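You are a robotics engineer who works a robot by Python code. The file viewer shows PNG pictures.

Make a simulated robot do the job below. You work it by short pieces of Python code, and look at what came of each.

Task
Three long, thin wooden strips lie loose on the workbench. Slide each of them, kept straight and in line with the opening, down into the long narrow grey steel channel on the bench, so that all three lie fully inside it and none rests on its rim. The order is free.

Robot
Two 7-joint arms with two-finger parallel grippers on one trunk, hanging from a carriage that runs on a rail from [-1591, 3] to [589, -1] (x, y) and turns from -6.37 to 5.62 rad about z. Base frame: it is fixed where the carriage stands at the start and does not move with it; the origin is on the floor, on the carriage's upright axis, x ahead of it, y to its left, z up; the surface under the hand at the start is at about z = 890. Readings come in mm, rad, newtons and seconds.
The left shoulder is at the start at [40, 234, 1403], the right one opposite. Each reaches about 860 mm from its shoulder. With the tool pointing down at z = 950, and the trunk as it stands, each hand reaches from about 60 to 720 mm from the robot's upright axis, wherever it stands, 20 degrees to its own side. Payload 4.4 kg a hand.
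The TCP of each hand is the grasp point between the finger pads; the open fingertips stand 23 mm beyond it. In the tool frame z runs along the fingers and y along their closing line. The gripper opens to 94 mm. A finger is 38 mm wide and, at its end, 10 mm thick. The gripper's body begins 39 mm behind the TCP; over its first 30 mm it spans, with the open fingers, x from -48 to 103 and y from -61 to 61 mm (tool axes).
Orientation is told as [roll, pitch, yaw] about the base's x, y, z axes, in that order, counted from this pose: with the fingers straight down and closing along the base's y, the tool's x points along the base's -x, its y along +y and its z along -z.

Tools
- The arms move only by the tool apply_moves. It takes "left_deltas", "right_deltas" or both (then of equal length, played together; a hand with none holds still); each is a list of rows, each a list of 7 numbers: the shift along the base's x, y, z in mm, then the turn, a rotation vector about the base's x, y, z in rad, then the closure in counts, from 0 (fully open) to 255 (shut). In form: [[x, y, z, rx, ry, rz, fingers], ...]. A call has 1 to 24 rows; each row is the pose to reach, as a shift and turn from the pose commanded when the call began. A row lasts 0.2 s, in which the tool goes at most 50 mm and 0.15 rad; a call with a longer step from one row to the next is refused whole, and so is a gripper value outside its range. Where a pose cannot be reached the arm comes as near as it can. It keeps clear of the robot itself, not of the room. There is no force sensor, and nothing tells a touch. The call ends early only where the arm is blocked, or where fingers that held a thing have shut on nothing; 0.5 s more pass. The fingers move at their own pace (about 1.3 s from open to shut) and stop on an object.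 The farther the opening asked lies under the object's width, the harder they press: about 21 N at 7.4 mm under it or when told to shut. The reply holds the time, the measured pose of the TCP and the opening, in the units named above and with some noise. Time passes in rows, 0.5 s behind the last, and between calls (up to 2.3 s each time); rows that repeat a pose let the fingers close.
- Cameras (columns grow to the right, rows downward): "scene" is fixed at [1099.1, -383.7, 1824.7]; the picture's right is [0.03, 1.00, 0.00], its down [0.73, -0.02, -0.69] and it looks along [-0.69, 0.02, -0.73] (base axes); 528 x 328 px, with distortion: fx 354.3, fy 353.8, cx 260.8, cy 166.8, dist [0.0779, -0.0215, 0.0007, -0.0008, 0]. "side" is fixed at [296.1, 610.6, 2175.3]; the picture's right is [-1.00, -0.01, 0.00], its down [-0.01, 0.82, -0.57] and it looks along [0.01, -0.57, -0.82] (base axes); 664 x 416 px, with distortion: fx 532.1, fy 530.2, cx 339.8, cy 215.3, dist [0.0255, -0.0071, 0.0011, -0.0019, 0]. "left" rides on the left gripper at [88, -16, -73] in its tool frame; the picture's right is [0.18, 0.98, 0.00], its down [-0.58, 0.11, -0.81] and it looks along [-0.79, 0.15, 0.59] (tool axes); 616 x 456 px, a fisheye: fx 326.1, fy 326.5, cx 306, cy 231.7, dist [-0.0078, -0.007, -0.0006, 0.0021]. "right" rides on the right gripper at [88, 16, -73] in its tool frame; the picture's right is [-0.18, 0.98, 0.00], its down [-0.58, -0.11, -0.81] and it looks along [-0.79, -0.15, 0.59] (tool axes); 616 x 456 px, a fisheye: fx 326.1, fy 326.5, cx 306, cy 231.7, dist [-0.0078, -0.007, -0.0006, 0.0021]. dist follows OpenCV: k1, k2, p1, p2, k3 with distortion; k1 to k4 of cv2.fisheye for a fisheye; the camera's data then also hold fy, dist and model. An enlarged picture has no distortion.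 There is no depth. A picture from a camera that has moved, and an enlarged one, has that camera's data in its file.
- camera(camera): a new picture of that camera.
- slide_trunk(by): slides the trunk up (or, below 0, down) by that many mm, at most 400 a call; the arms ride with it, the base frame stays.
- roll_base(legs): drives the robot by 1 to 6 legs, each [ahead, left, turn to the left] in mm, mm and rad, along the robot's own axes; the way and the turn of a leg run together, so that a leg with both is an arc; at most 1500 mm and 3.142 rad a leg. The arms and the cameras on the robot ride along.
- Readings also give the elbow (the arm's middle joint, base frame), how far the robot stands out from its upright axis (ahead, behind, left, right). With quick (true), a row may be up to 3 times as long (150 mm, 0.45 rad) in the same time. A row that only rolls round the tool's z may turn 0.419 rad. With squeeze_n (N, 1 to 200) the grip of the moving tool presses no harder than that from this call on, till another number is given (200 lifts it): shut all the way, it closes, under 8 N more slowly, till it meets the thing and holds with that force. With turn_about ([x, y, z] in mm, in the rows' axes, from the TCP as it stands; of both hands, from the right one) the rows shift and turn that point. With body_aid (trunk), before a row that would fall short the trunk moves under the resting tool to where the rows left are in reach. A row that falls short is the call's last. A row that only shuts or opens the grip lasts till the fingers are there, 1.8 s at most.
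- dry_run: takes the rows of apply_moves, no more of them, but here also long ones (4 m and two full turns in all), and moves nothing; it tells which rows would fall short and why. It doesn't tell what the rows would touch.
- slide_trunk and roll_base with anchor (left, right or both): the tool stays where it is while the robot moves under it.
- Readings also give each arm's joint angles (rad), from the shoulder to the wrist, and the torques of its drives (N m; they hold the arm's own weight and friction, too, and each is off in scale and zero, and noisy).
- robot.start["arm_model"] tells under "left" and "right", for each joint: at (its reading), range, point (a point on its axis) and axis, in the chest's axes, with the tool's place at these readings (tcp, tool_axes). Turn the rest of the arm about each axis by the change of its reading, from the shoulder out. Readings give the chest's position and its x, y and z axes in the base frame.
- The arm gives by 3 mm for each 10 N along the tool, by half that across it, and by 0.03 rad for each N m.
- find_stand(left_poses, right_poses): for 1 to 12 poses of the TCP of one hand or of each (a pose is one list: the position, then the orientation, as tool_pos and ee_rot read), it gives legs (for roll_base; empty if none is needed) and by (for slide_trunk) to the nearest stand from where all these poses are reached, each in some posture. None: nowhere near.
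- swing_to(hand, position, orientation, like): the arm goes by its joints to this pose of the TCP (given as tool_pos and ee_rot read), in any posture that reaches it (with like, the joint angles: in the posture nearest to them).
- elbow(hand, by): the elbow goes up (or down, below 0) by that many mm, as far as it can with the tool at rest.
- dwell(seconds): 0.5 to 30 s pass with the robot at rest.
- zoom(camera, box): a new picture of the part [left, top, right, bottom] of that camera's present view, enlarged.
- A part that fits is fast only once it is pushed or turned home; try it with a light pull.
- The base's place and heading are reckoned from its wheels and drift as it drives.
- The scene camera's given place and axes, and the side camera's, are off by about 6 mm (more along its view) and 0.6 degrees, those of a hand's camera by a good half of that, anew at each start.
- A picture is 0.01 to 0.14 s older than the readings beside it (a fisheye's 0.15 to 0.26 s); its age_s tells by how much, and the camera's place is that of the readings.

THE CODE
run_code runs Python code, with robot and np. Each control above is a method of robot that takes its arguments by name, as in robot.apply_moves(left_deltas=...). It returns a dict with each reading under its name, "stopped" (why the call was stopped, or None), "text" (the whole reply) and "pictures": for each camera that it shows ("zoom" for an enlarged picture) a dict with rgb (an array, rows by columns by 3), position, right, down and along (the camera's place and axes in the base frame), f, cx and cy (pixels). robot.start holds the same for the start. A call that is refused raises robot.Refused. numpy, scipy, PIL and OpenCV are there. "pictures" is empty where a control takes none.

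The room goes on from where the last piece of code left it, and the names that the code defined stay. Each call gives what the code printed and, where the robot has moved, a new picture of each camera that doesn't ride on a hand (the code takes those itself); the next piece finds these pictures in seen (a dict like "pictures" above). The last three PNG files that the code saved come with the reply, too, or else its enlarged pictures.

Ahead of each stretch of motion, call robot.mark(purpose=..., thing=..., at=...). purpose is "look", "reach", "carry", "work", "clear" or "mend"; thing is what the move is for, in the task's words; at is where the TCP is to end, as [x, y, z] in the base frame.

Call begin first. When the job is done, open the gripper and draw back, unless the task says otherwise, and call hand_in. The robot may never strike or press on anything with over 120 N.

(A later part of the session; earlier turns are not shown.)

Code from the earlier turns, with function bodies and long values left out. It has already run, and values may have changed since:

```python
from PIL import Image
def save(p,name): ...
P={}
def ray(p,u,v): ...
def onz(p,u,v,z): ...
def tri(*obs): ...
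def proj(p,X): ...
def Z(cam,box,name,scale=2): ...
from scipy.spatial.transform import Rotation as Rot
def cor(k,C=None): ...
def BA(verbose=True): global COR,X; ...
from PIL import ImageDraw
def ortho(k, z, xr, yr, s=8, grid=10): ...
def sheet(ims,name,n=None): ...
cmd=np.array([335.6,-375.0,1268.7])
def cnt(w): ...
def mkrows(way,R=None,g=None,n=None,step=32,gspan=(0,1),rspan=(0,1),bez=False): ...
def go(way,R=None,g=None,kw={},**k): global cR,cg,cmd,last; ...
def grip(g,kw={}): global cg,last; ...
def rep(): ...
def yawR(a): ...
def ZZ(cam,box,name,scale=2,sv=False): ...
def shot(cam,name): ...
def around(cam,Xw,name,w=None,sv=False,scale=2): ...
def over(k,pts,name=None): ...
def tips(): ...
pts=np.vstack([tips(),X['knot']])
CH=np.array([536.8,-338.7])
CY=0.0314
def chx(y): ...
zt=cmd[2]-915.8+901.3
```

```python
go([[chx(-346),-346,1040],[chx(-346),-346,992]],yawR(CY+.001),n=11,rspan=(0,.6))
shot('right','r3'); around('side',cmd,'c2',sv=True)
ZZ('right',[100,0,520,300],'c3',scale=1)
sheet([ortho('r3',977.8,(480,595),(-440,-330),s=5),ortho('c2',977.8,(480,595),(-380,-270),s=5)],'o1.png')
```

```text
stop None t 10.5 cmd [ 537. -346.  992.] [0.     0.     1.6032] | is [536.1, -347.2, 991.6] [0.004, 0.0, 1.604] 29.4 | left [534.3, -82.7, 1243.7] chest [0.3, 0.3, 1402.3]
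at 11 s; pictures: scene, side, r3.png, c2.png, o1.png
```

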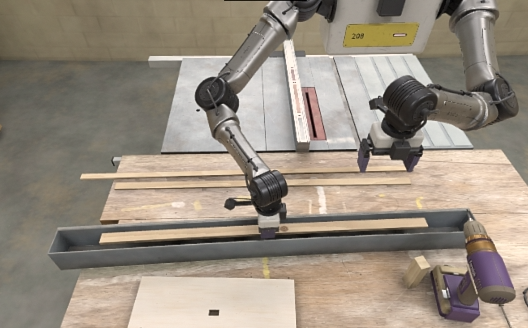

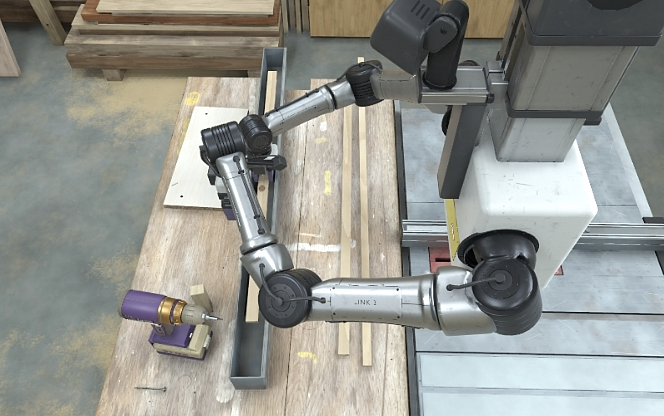

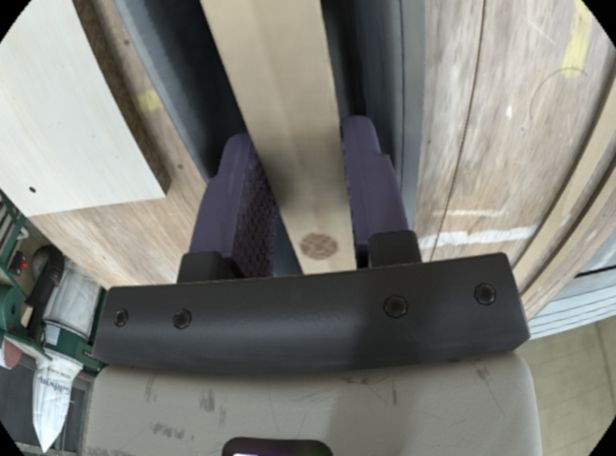

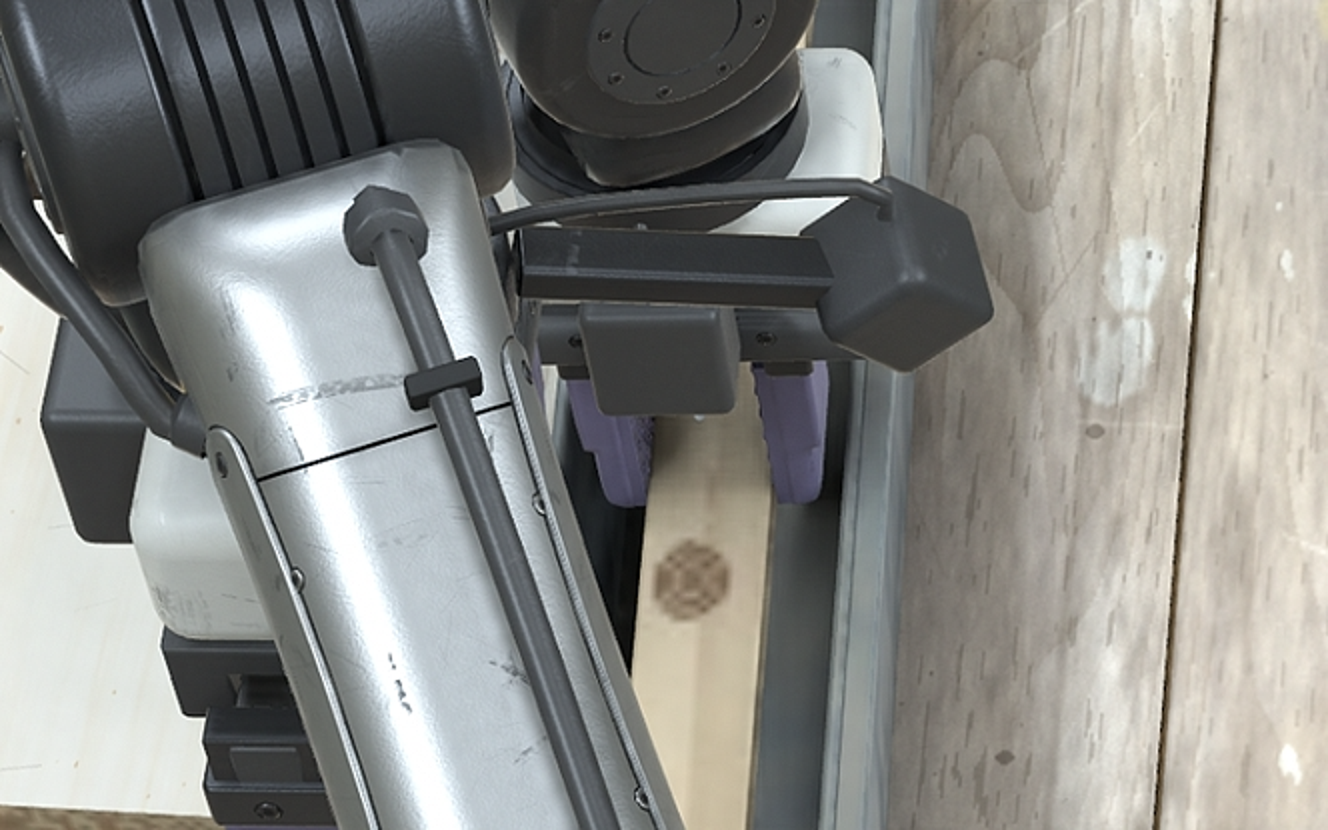

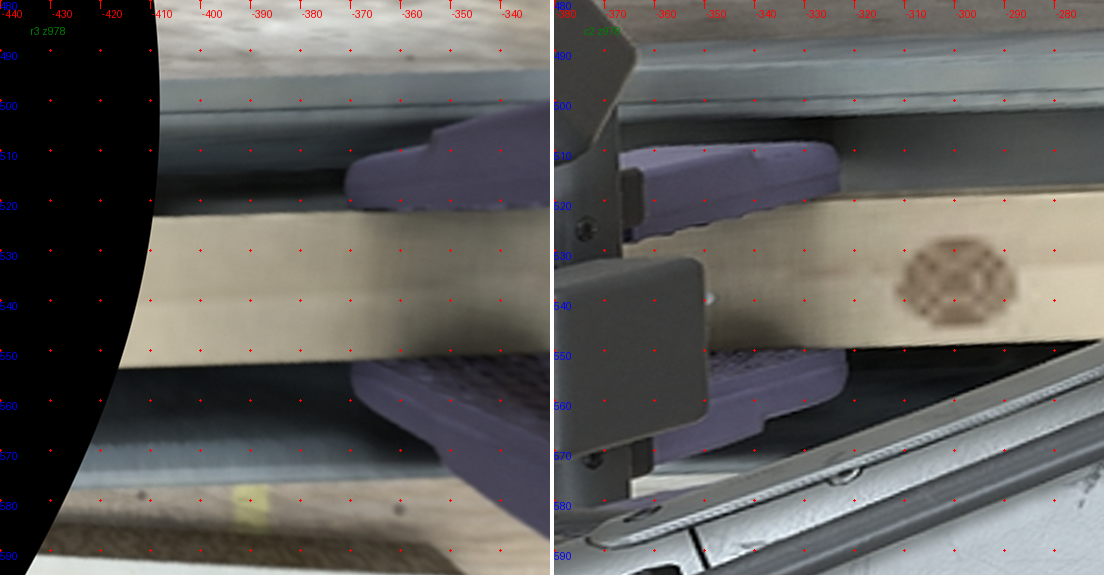

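```python
go([[537.8,-346,941.8]],n=6)
robot.mark(purpose='clear',thing='first wooden strip',at=[537.8,-346,1025])
grip(cnt(33.2))
shot('right','r4'); around('side',cmd,'c2',sv=True)
```

```text
stop None t 12.2 cmd [ 537.8 -346.   941.8] [0.     0.     1.6032] | is [539.2, -344.3, 940.9] [0.004, 0.0, 1.606] 29.4 | left [534.3, -82.8, 1243.7] chest [0.3, 0.2, 1402.3]
stop None t 13.0 cmd [ 537.8 -346.   941.8] [0.     0.     1.6032] | is [539.3, -344.4, 942.0] [0.002, 0.0, 1.606] 33.4 | left [534.7, -82.7, 1243.8] chest [0.6, 0.2, 1402.3]
at 13 s; pictures: scene, side, r4.png, c2.png
```

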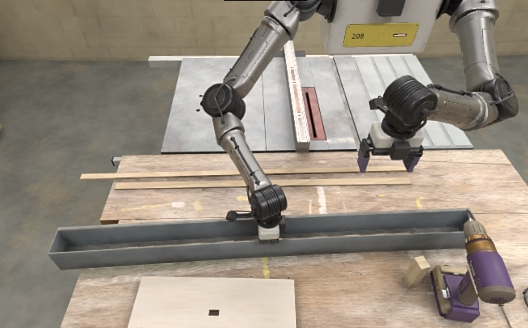

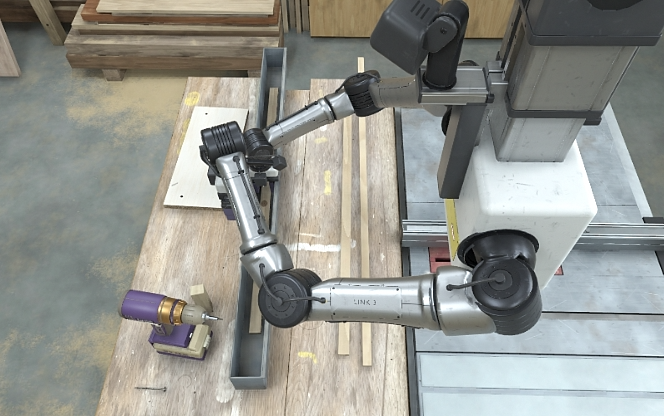

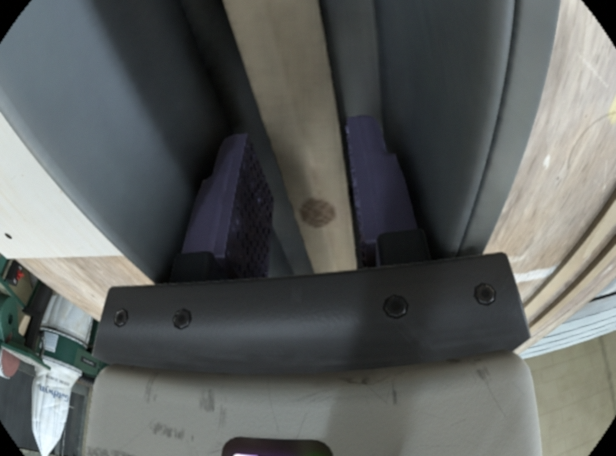

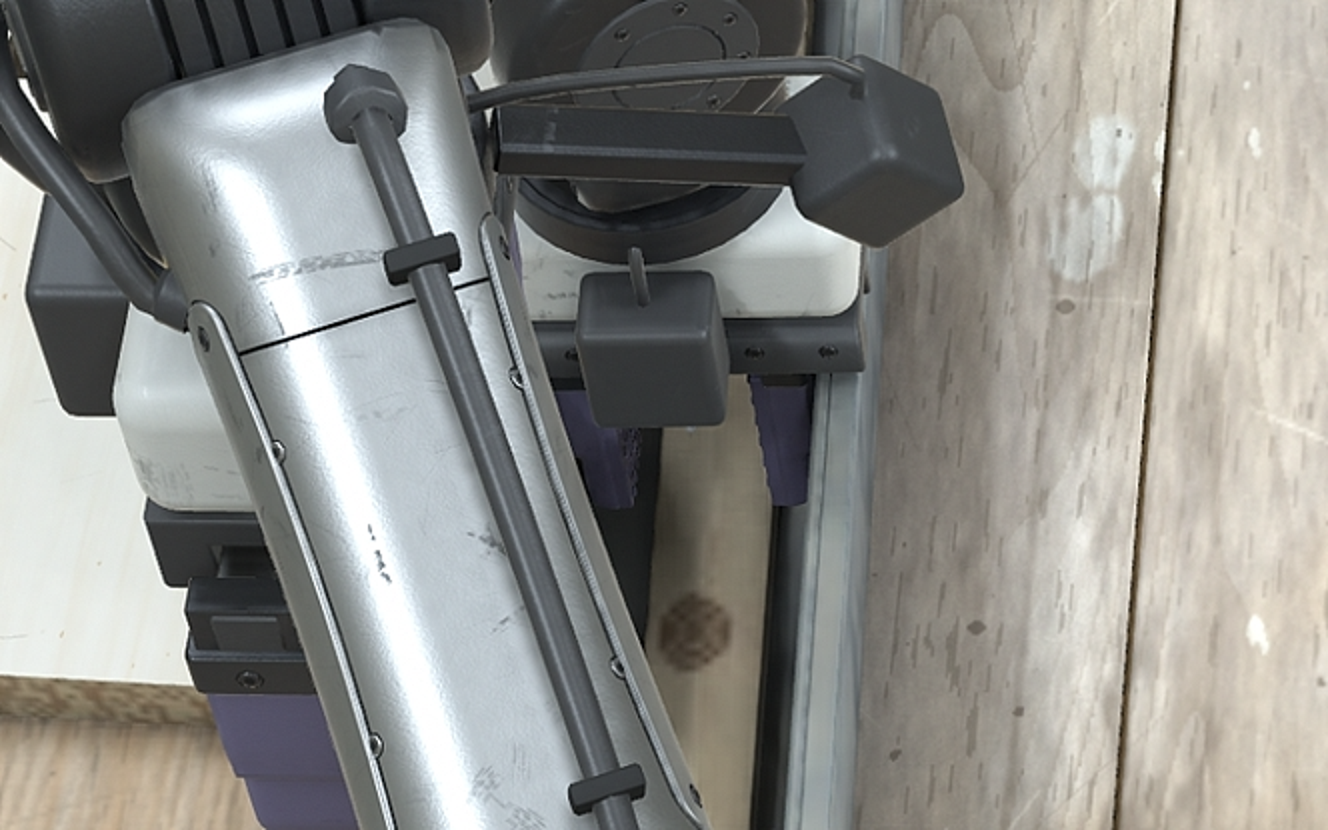

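```python
go([[537.5,-346,1015]],n=4)
robot.mark(purpose='reach',thing='second wooden strip',at=[296.7,-346,914.9])
go([[500,-346,1030],[296.7,-346,1020],[296.7,-346,935]],yawR(-.0036),cnt(42),n=12,gspan=(.1,.6))
shot('right','r5'); around('side',cmd,'c2',sv=True)
sheet([ortho('r5',897.3,(240,350),(-420,-310),s=5),ortho('r5',912,(240,350),(-420,-310),s=5)],'o1.png')
```

```text
stop None t 14.1 cmd [ 537.5 -346.  1015. ] [0.     0.     1.6032] | is [537.4, -345.2, 1015.6] [0.002, 0.0, 1.606] 33.4 | left [534.4, -82.8, 1243.6] chest [0.4, 0.2, 1402.3]
stop None t 16.9 cmd [ 296.7 -346.   935. ] [0.     0.     1.5672] | is [297.9, -345.3, 934.4] [0.002, -0.001, 1.568] 40.8 | left [534.3, -82.7, 1243.7] chest [-0.0, -0.8, 1401.6]
at 17 s; pictures: scene, side, r5.png, c2.png, o1.png
```

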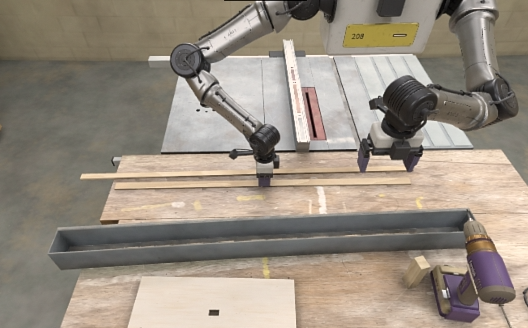

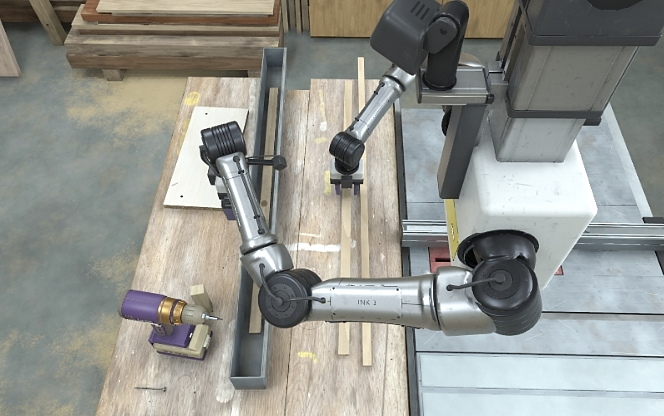

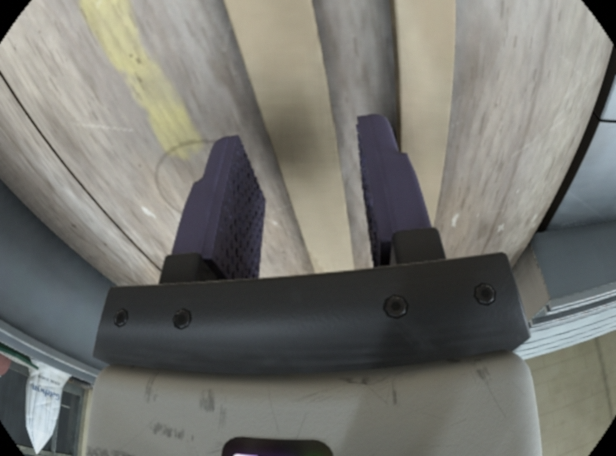

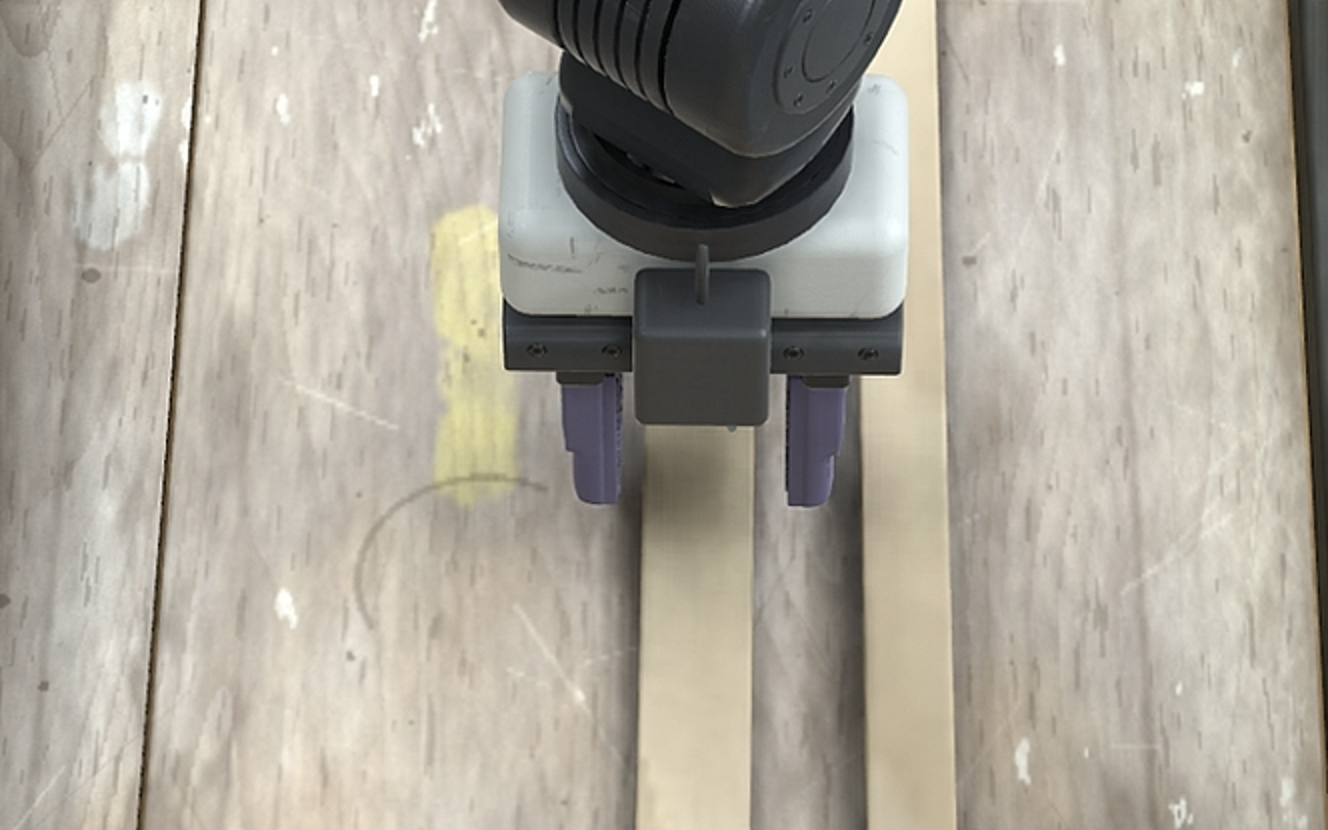

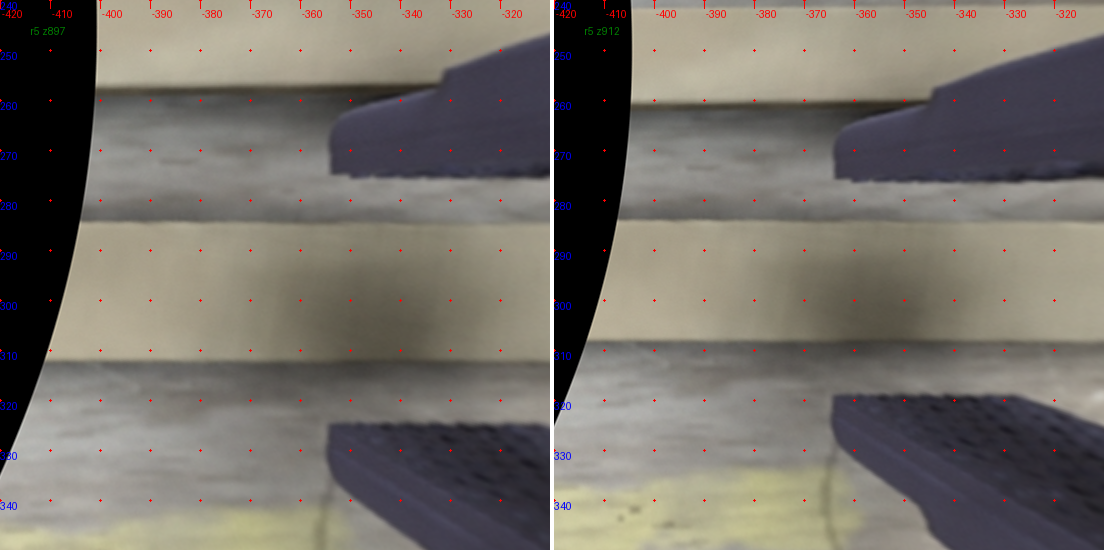

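```python
go([[297.3,-346,914.9]],n=3)
grip(255)
if 25<last['right_opening']<30:
    robot.mark(purpose='carry',thing='second wooden strip',at=[537,-346,942])
    go([[297.3,-346,975],[340,-346,1042],[537,-346,1042],[537,-346,1012]],yawR(CY),n=18,rspan=(.25,.8))
shot('right','r6')
around('scene',[553,-845,994],'e1');around('side',[553,-845,994],'e2');around('scene',[521,153,994],'e3');around('left',[521,153,994],'e4',scale=1)
zt=cmd[2]-914.9+897.3
sheet([ortho(k,zt,(510,600),(-875,-815),s=5) for k in['e1','e2']]+[ortho(k,zt,(475,565),(120,180),s=5) for k in['e3','e4']],'o1.png')
```

```text
stop None t 18.0 cmd [ 297.3 -346.   914.9] [0.     0.     1.5672] | is [298.9, -346.0, 914.4] [0.002, -0.001, 1.568] 40.8 | left [534.4, -82.8, 1243.7] chest [0.1, -0.8, 1401.6]
stop None t 18.9 cmd [ 297.3 -346.   914.9] [0.     0.     1.5672] | is [298.9, -346.0, 914.3] [0.002, -0.001, 1.568] 27.5 | left [534.4, -82.8, 1243.7] chest [0.1, -0.8, 1401.6]
stop None t 22.8 cmd [ 537. -346. 1012.] [0.     0.     1.6022] | is [538.1, -344.5, 1012.0] [0.002, -0.001, 1.6] 27.4 | left [534.3, -82.8, 1243.7] chest [-0.0, -0.8, 1401.6]
at 23 s; pictures: scene, side, r6.png, o1.png
```

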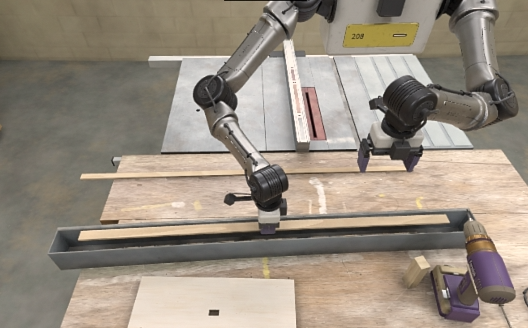

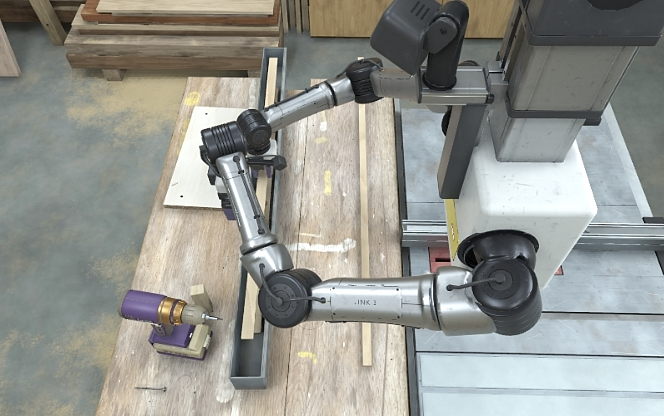

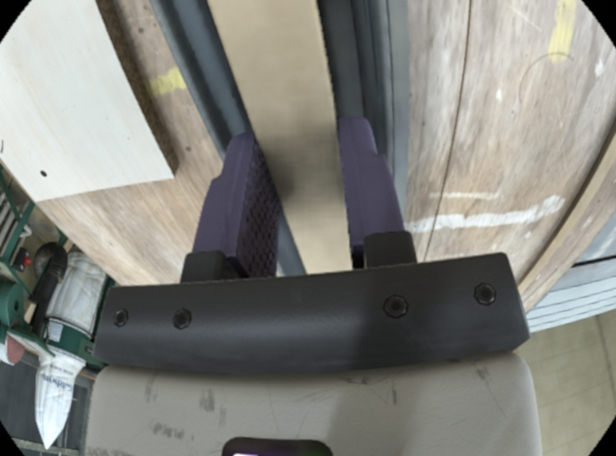

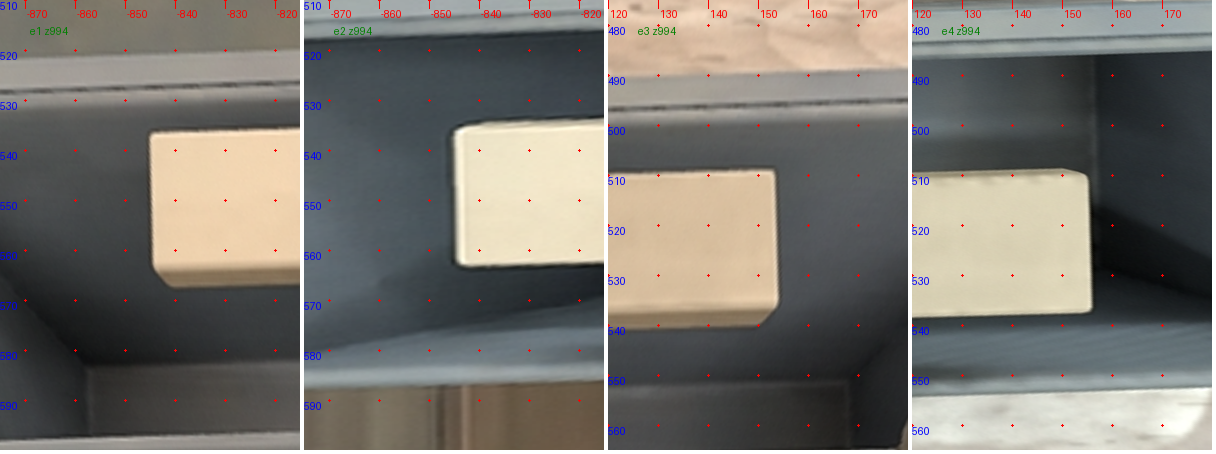

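```python
go([[537.3,-346,942]],yawR(CY+.004),n=7,rspan=(0,.4))
robot.mark(purpose='clear',thing='second wooden strip',at=[537.3,-346,1015])
grip(cnt(32.2))
shot('right','r7')
around('side',[553,-845,910],'e2',sv=True);around('side',[521,153,910],'e3',sv=True)
```

```text
stop None t 24.5 cmd [ 537.3 -346.   942. ] [0.     0.     1.6062] | is [537.4, -344.6, 941.7] [0.003, -0.003, 1.606] 27.4 | left [534.3, -82.8, 1243.7] chest [-0.0, -0.8, 1401.6]
stop None t 25.3 cmd [ 537.3 -346.   942. ] [0.     0.     1.6062] | is [537.3, -344.3, 941.7] [0.003, -0.003, 1.606] 32.3 | left [534.4, -82.8, 1243.7] chest [0.1, -0.8, 1401.7]
at 25 s; pictures: scene, side, r7.png, e2.png, e3.png
```

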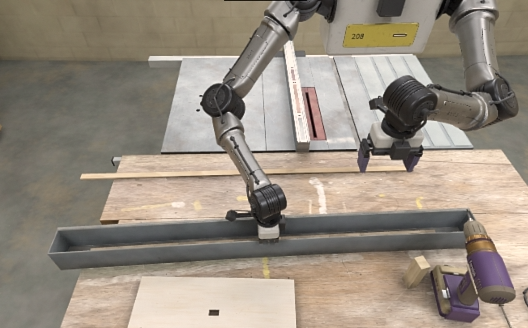

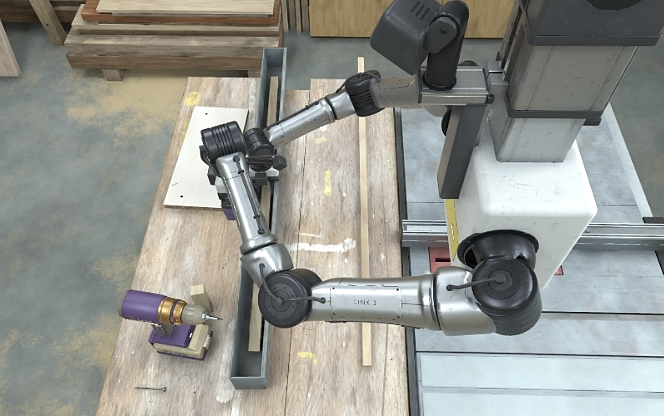

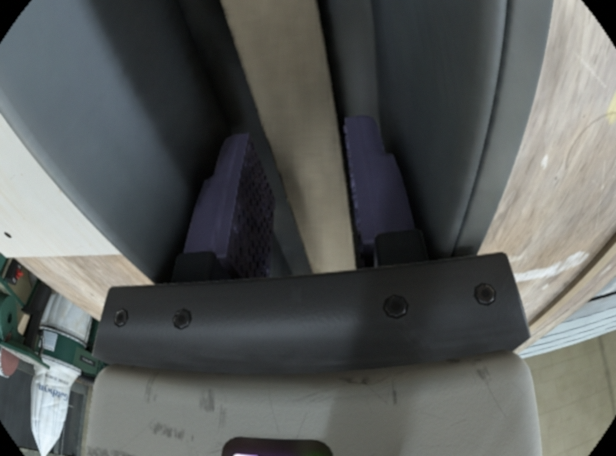

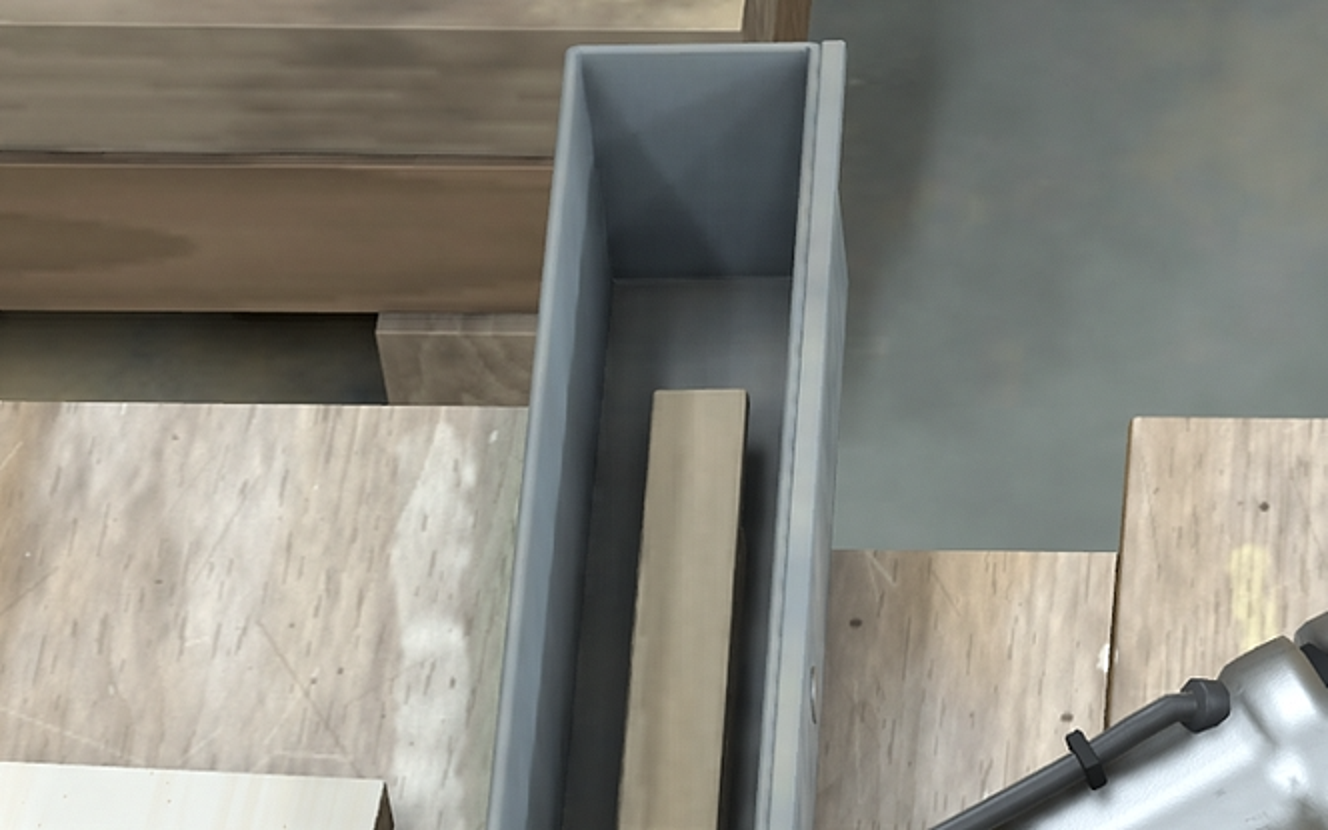

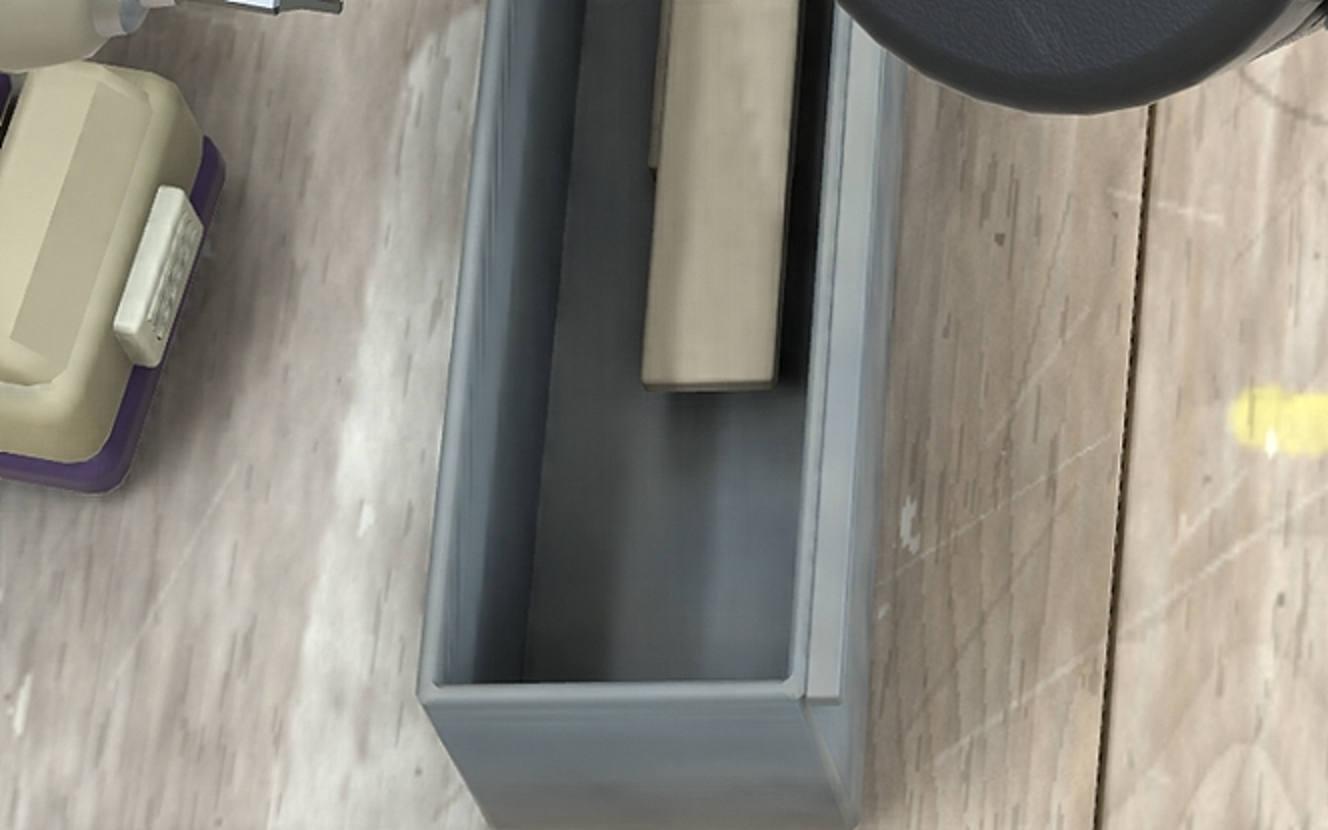

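```python
go([[537.3,-346,1015]],n=4)
robot.mark(purpose='reach',thing='third wooden strip',at=[246,-393.9,915.5])
go([[500,-352,1030],[246,-393.9,1020],[246,-393.9,915.5]],yawR(.0087),cnt(42),n=14,gspan=(.1,.6))
grip(255)
shot('right','r8')
around('scene',[250,-968,900],'e1');around('side',[250,-968,900],'e2');around('scene',[240,180,900],'e3');around('side',[240,180,900],'e4')
sheet([ortho(k,899.9,(225,275),(-990,-950)) for k in['e1','e2']]+[ortho(k,899.9,(215,265),(160,200)) for k in['e4']],'o2.png')
```

```text
stop None t 26.5 cmd [ 537.3 -346.  1015. ] [0.     0.     1.6062] | is [537.9, -345.9, 1016.2] [0.001, -0.003, 1.606] 32.3 | left [534.5, -82.9, 1243.7] chest [0.3, 0.8, 1402.8]
stop None t 29.7 cmd [ 246.  -393.9  915.5] [0.     0.     1.5795] | is [245.6, -395.2, 915.6] [-0.001, -0.005, 1.583] 42.1 | left [534.4, -82.9, 1243.7] chest [0.2, 0.9, 1402.8]
stop None t 30.6 cmd [ 246.  -393.9  915.5] [0.     0.     1.5795] | is [245.5, -394.8, 915.8] [-0.001, -0.005, 1.581] 21.4 | left [534.4, -82.7, 1243.7] chest [0.2, 0.9, 1402.8]
at 31 s; pictures: scene, side, r8.png, o2.png
```

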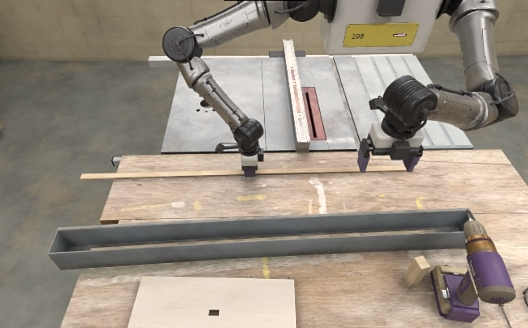

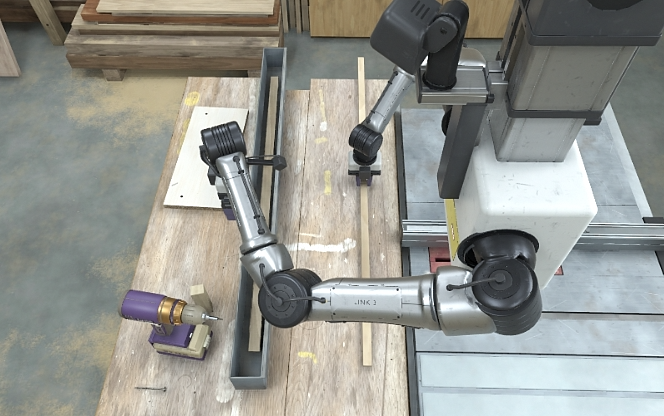

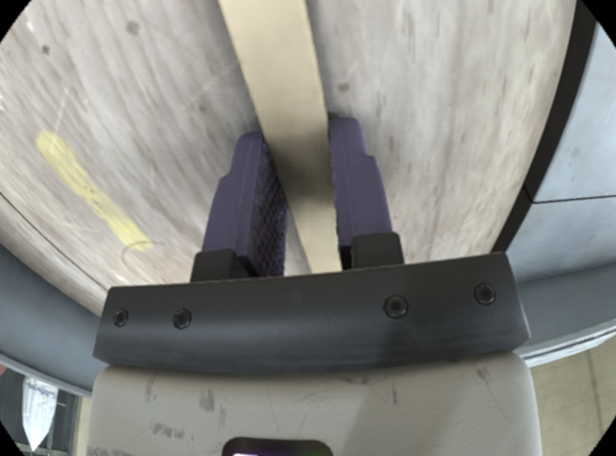

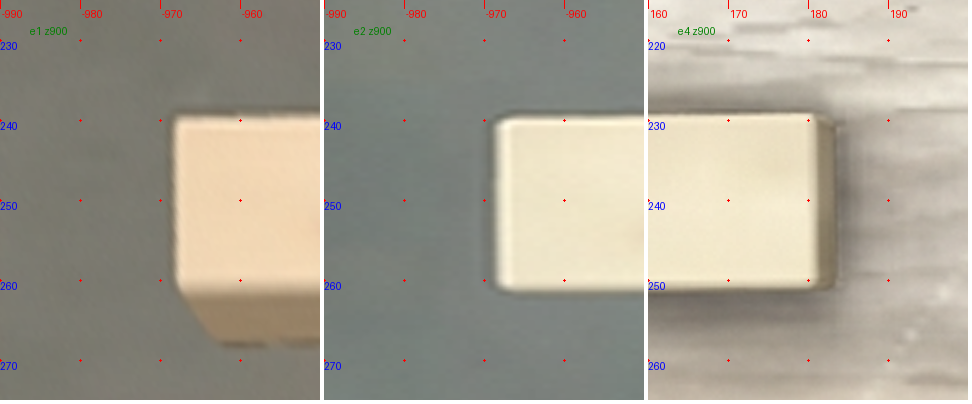

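```python
robot.mark(purpose='carry',thing='third wooden strip',at=[537,-340.5,942])
go([[246,-393.9,975],[290,-385,1042],[536.8,-340.6,1042],[536.8,-340.6,1011]],yawR(CY+.003),n=20,rspan=(.25,.8))
def ends(zt=None,name='o1.png'):
    zt=zt or cmd[2]-915.7+899.9
    around('scene',[555,-914,980],'e1',w=70);around('side',[555,-914,980],'e2',w=90);around('side',[519,237,980],'e3',w=90);around('left',[519,237,980],'e4',scale=1,w=80);around('scene',[519,237,980],'e5',w=70)
    ims=[]
    for z in (zt,977.8):
        ims+=[ortho(k,z,(525,590),(-932,-900)) for k in['e1','e2']]+[ortho(k,z,(485,550),(220,252)) for k in['e3','e4','e5']]
    sheet(ims,name,5)
ends()
save(P['e1'],'e1.png');save(P['e3'],'e3.png')
```

```text
stop None t 35.1 cmd [ 536.8 -340.6 1011. ] [0.     0.     1.6052] | is [537.3, -339.6, 1009.4] [0.003, -0.004, 1.602] 21.4 | left [534.4, -82.7, 1243.7] chest [0.2, 0.9, 1402.6]
at 35 s; pictures: scene, side, o1.png, e1.png, e3.png
```

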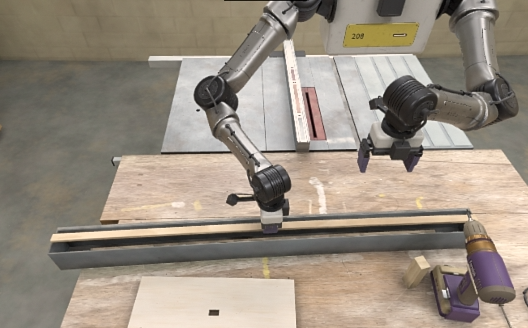

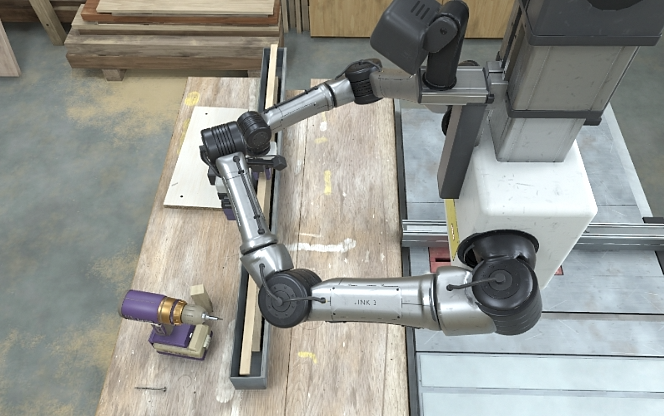

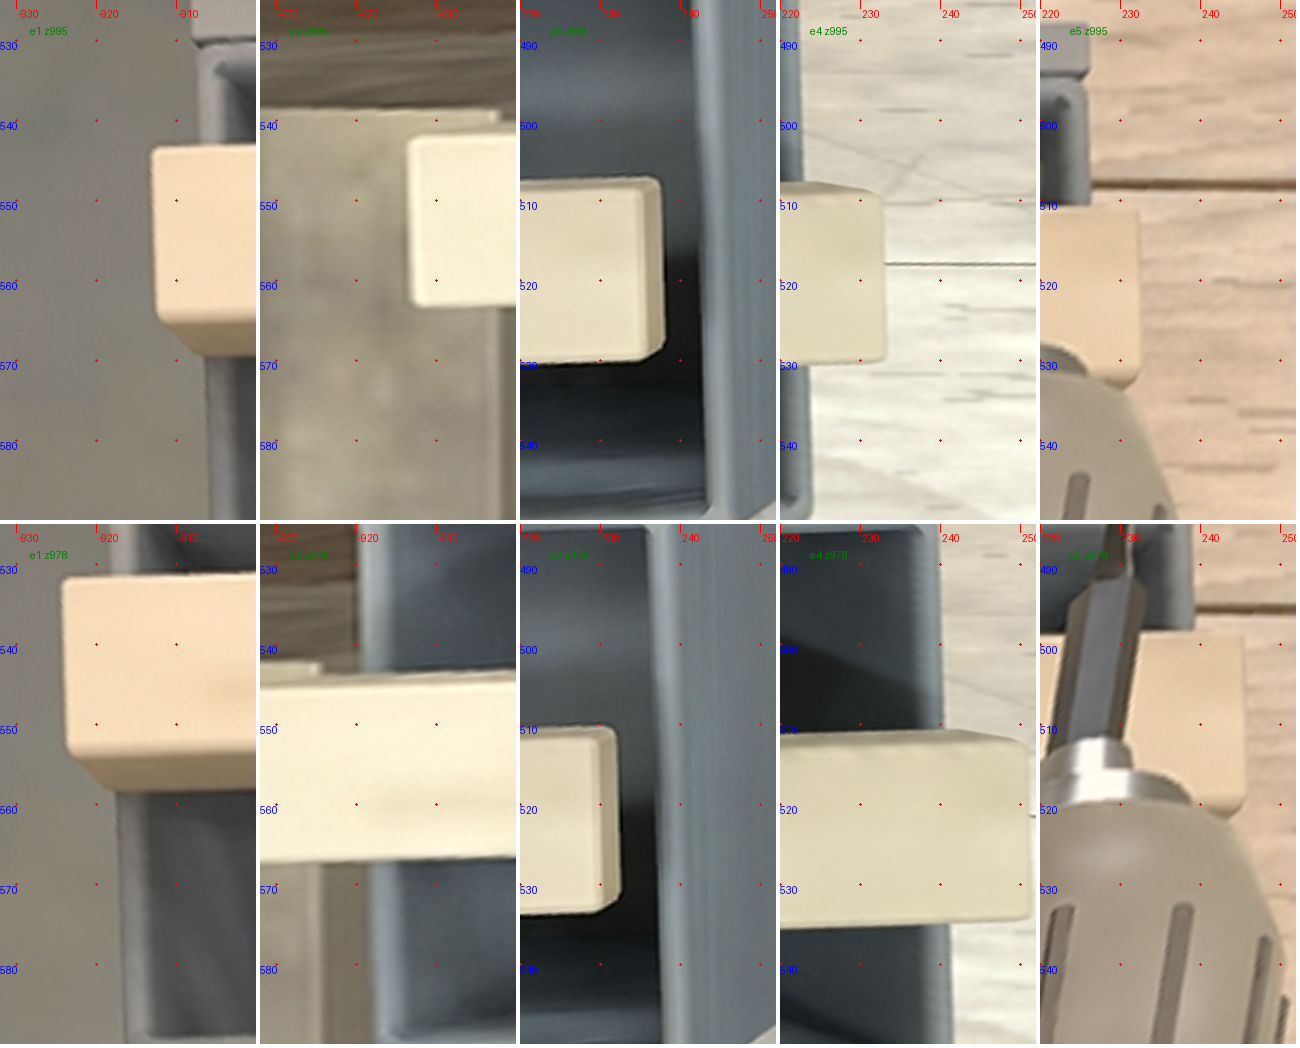

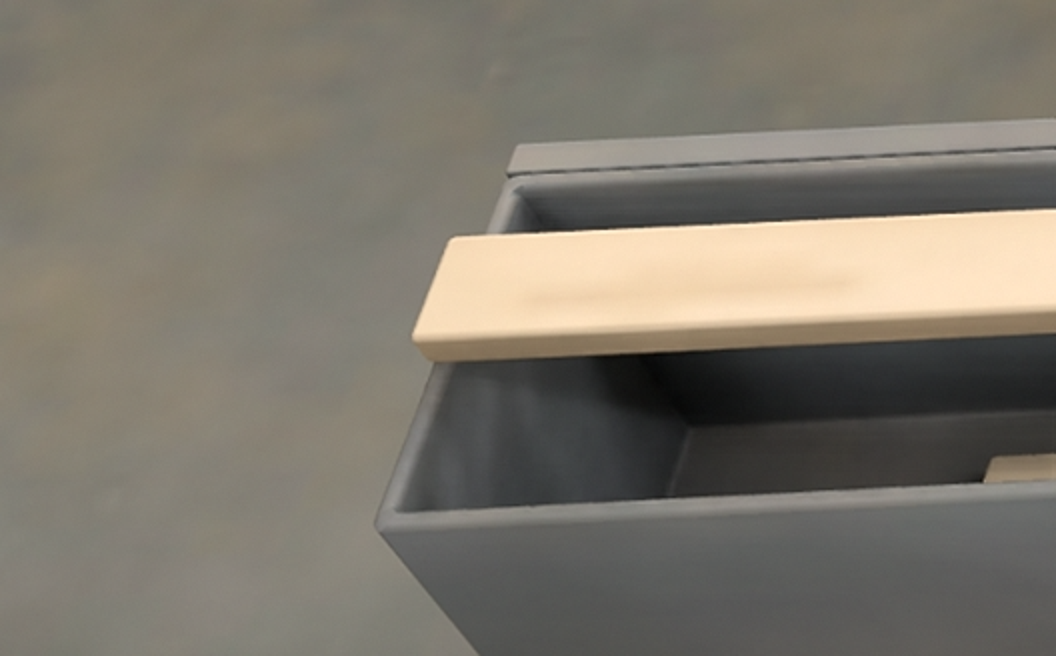

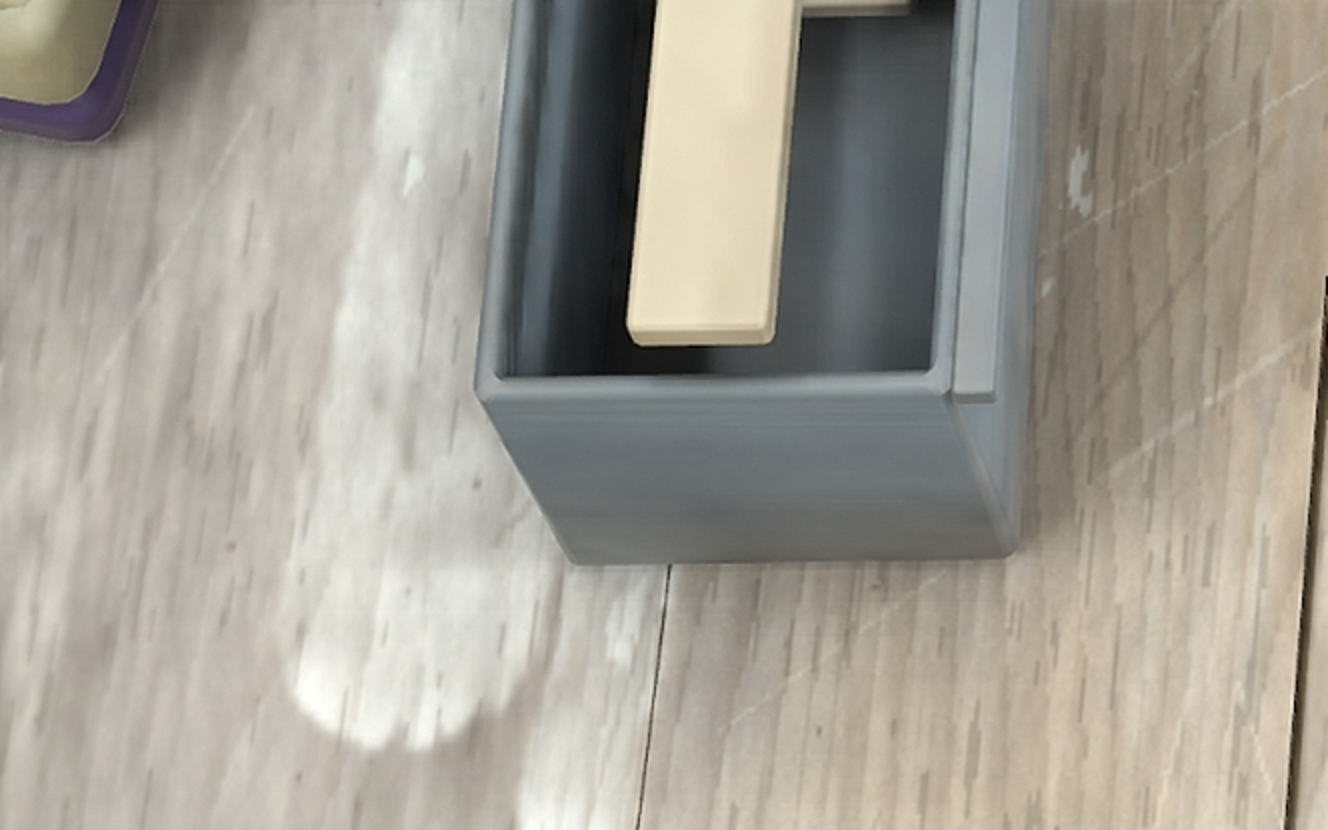

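```python
go([[536.8,-340.2,997]],n=4)
ends()
save(P['e1'],'e1.png');save(P['e3'],'e3.png')
```

```text
stop None t 36.3 cmd [ 536.8 -340.2  997. ] [0.     0.     1.6052] | is [538.2, -339.0, 996.5] [0.003, -0.003, 1.602] 21.4 | left [534.3, -82.7, 1243.6] chest [0.1, 0.9, 1402.6]
at 36 s; pictures: scene, side, o1.png, e1.png, e3.png
```

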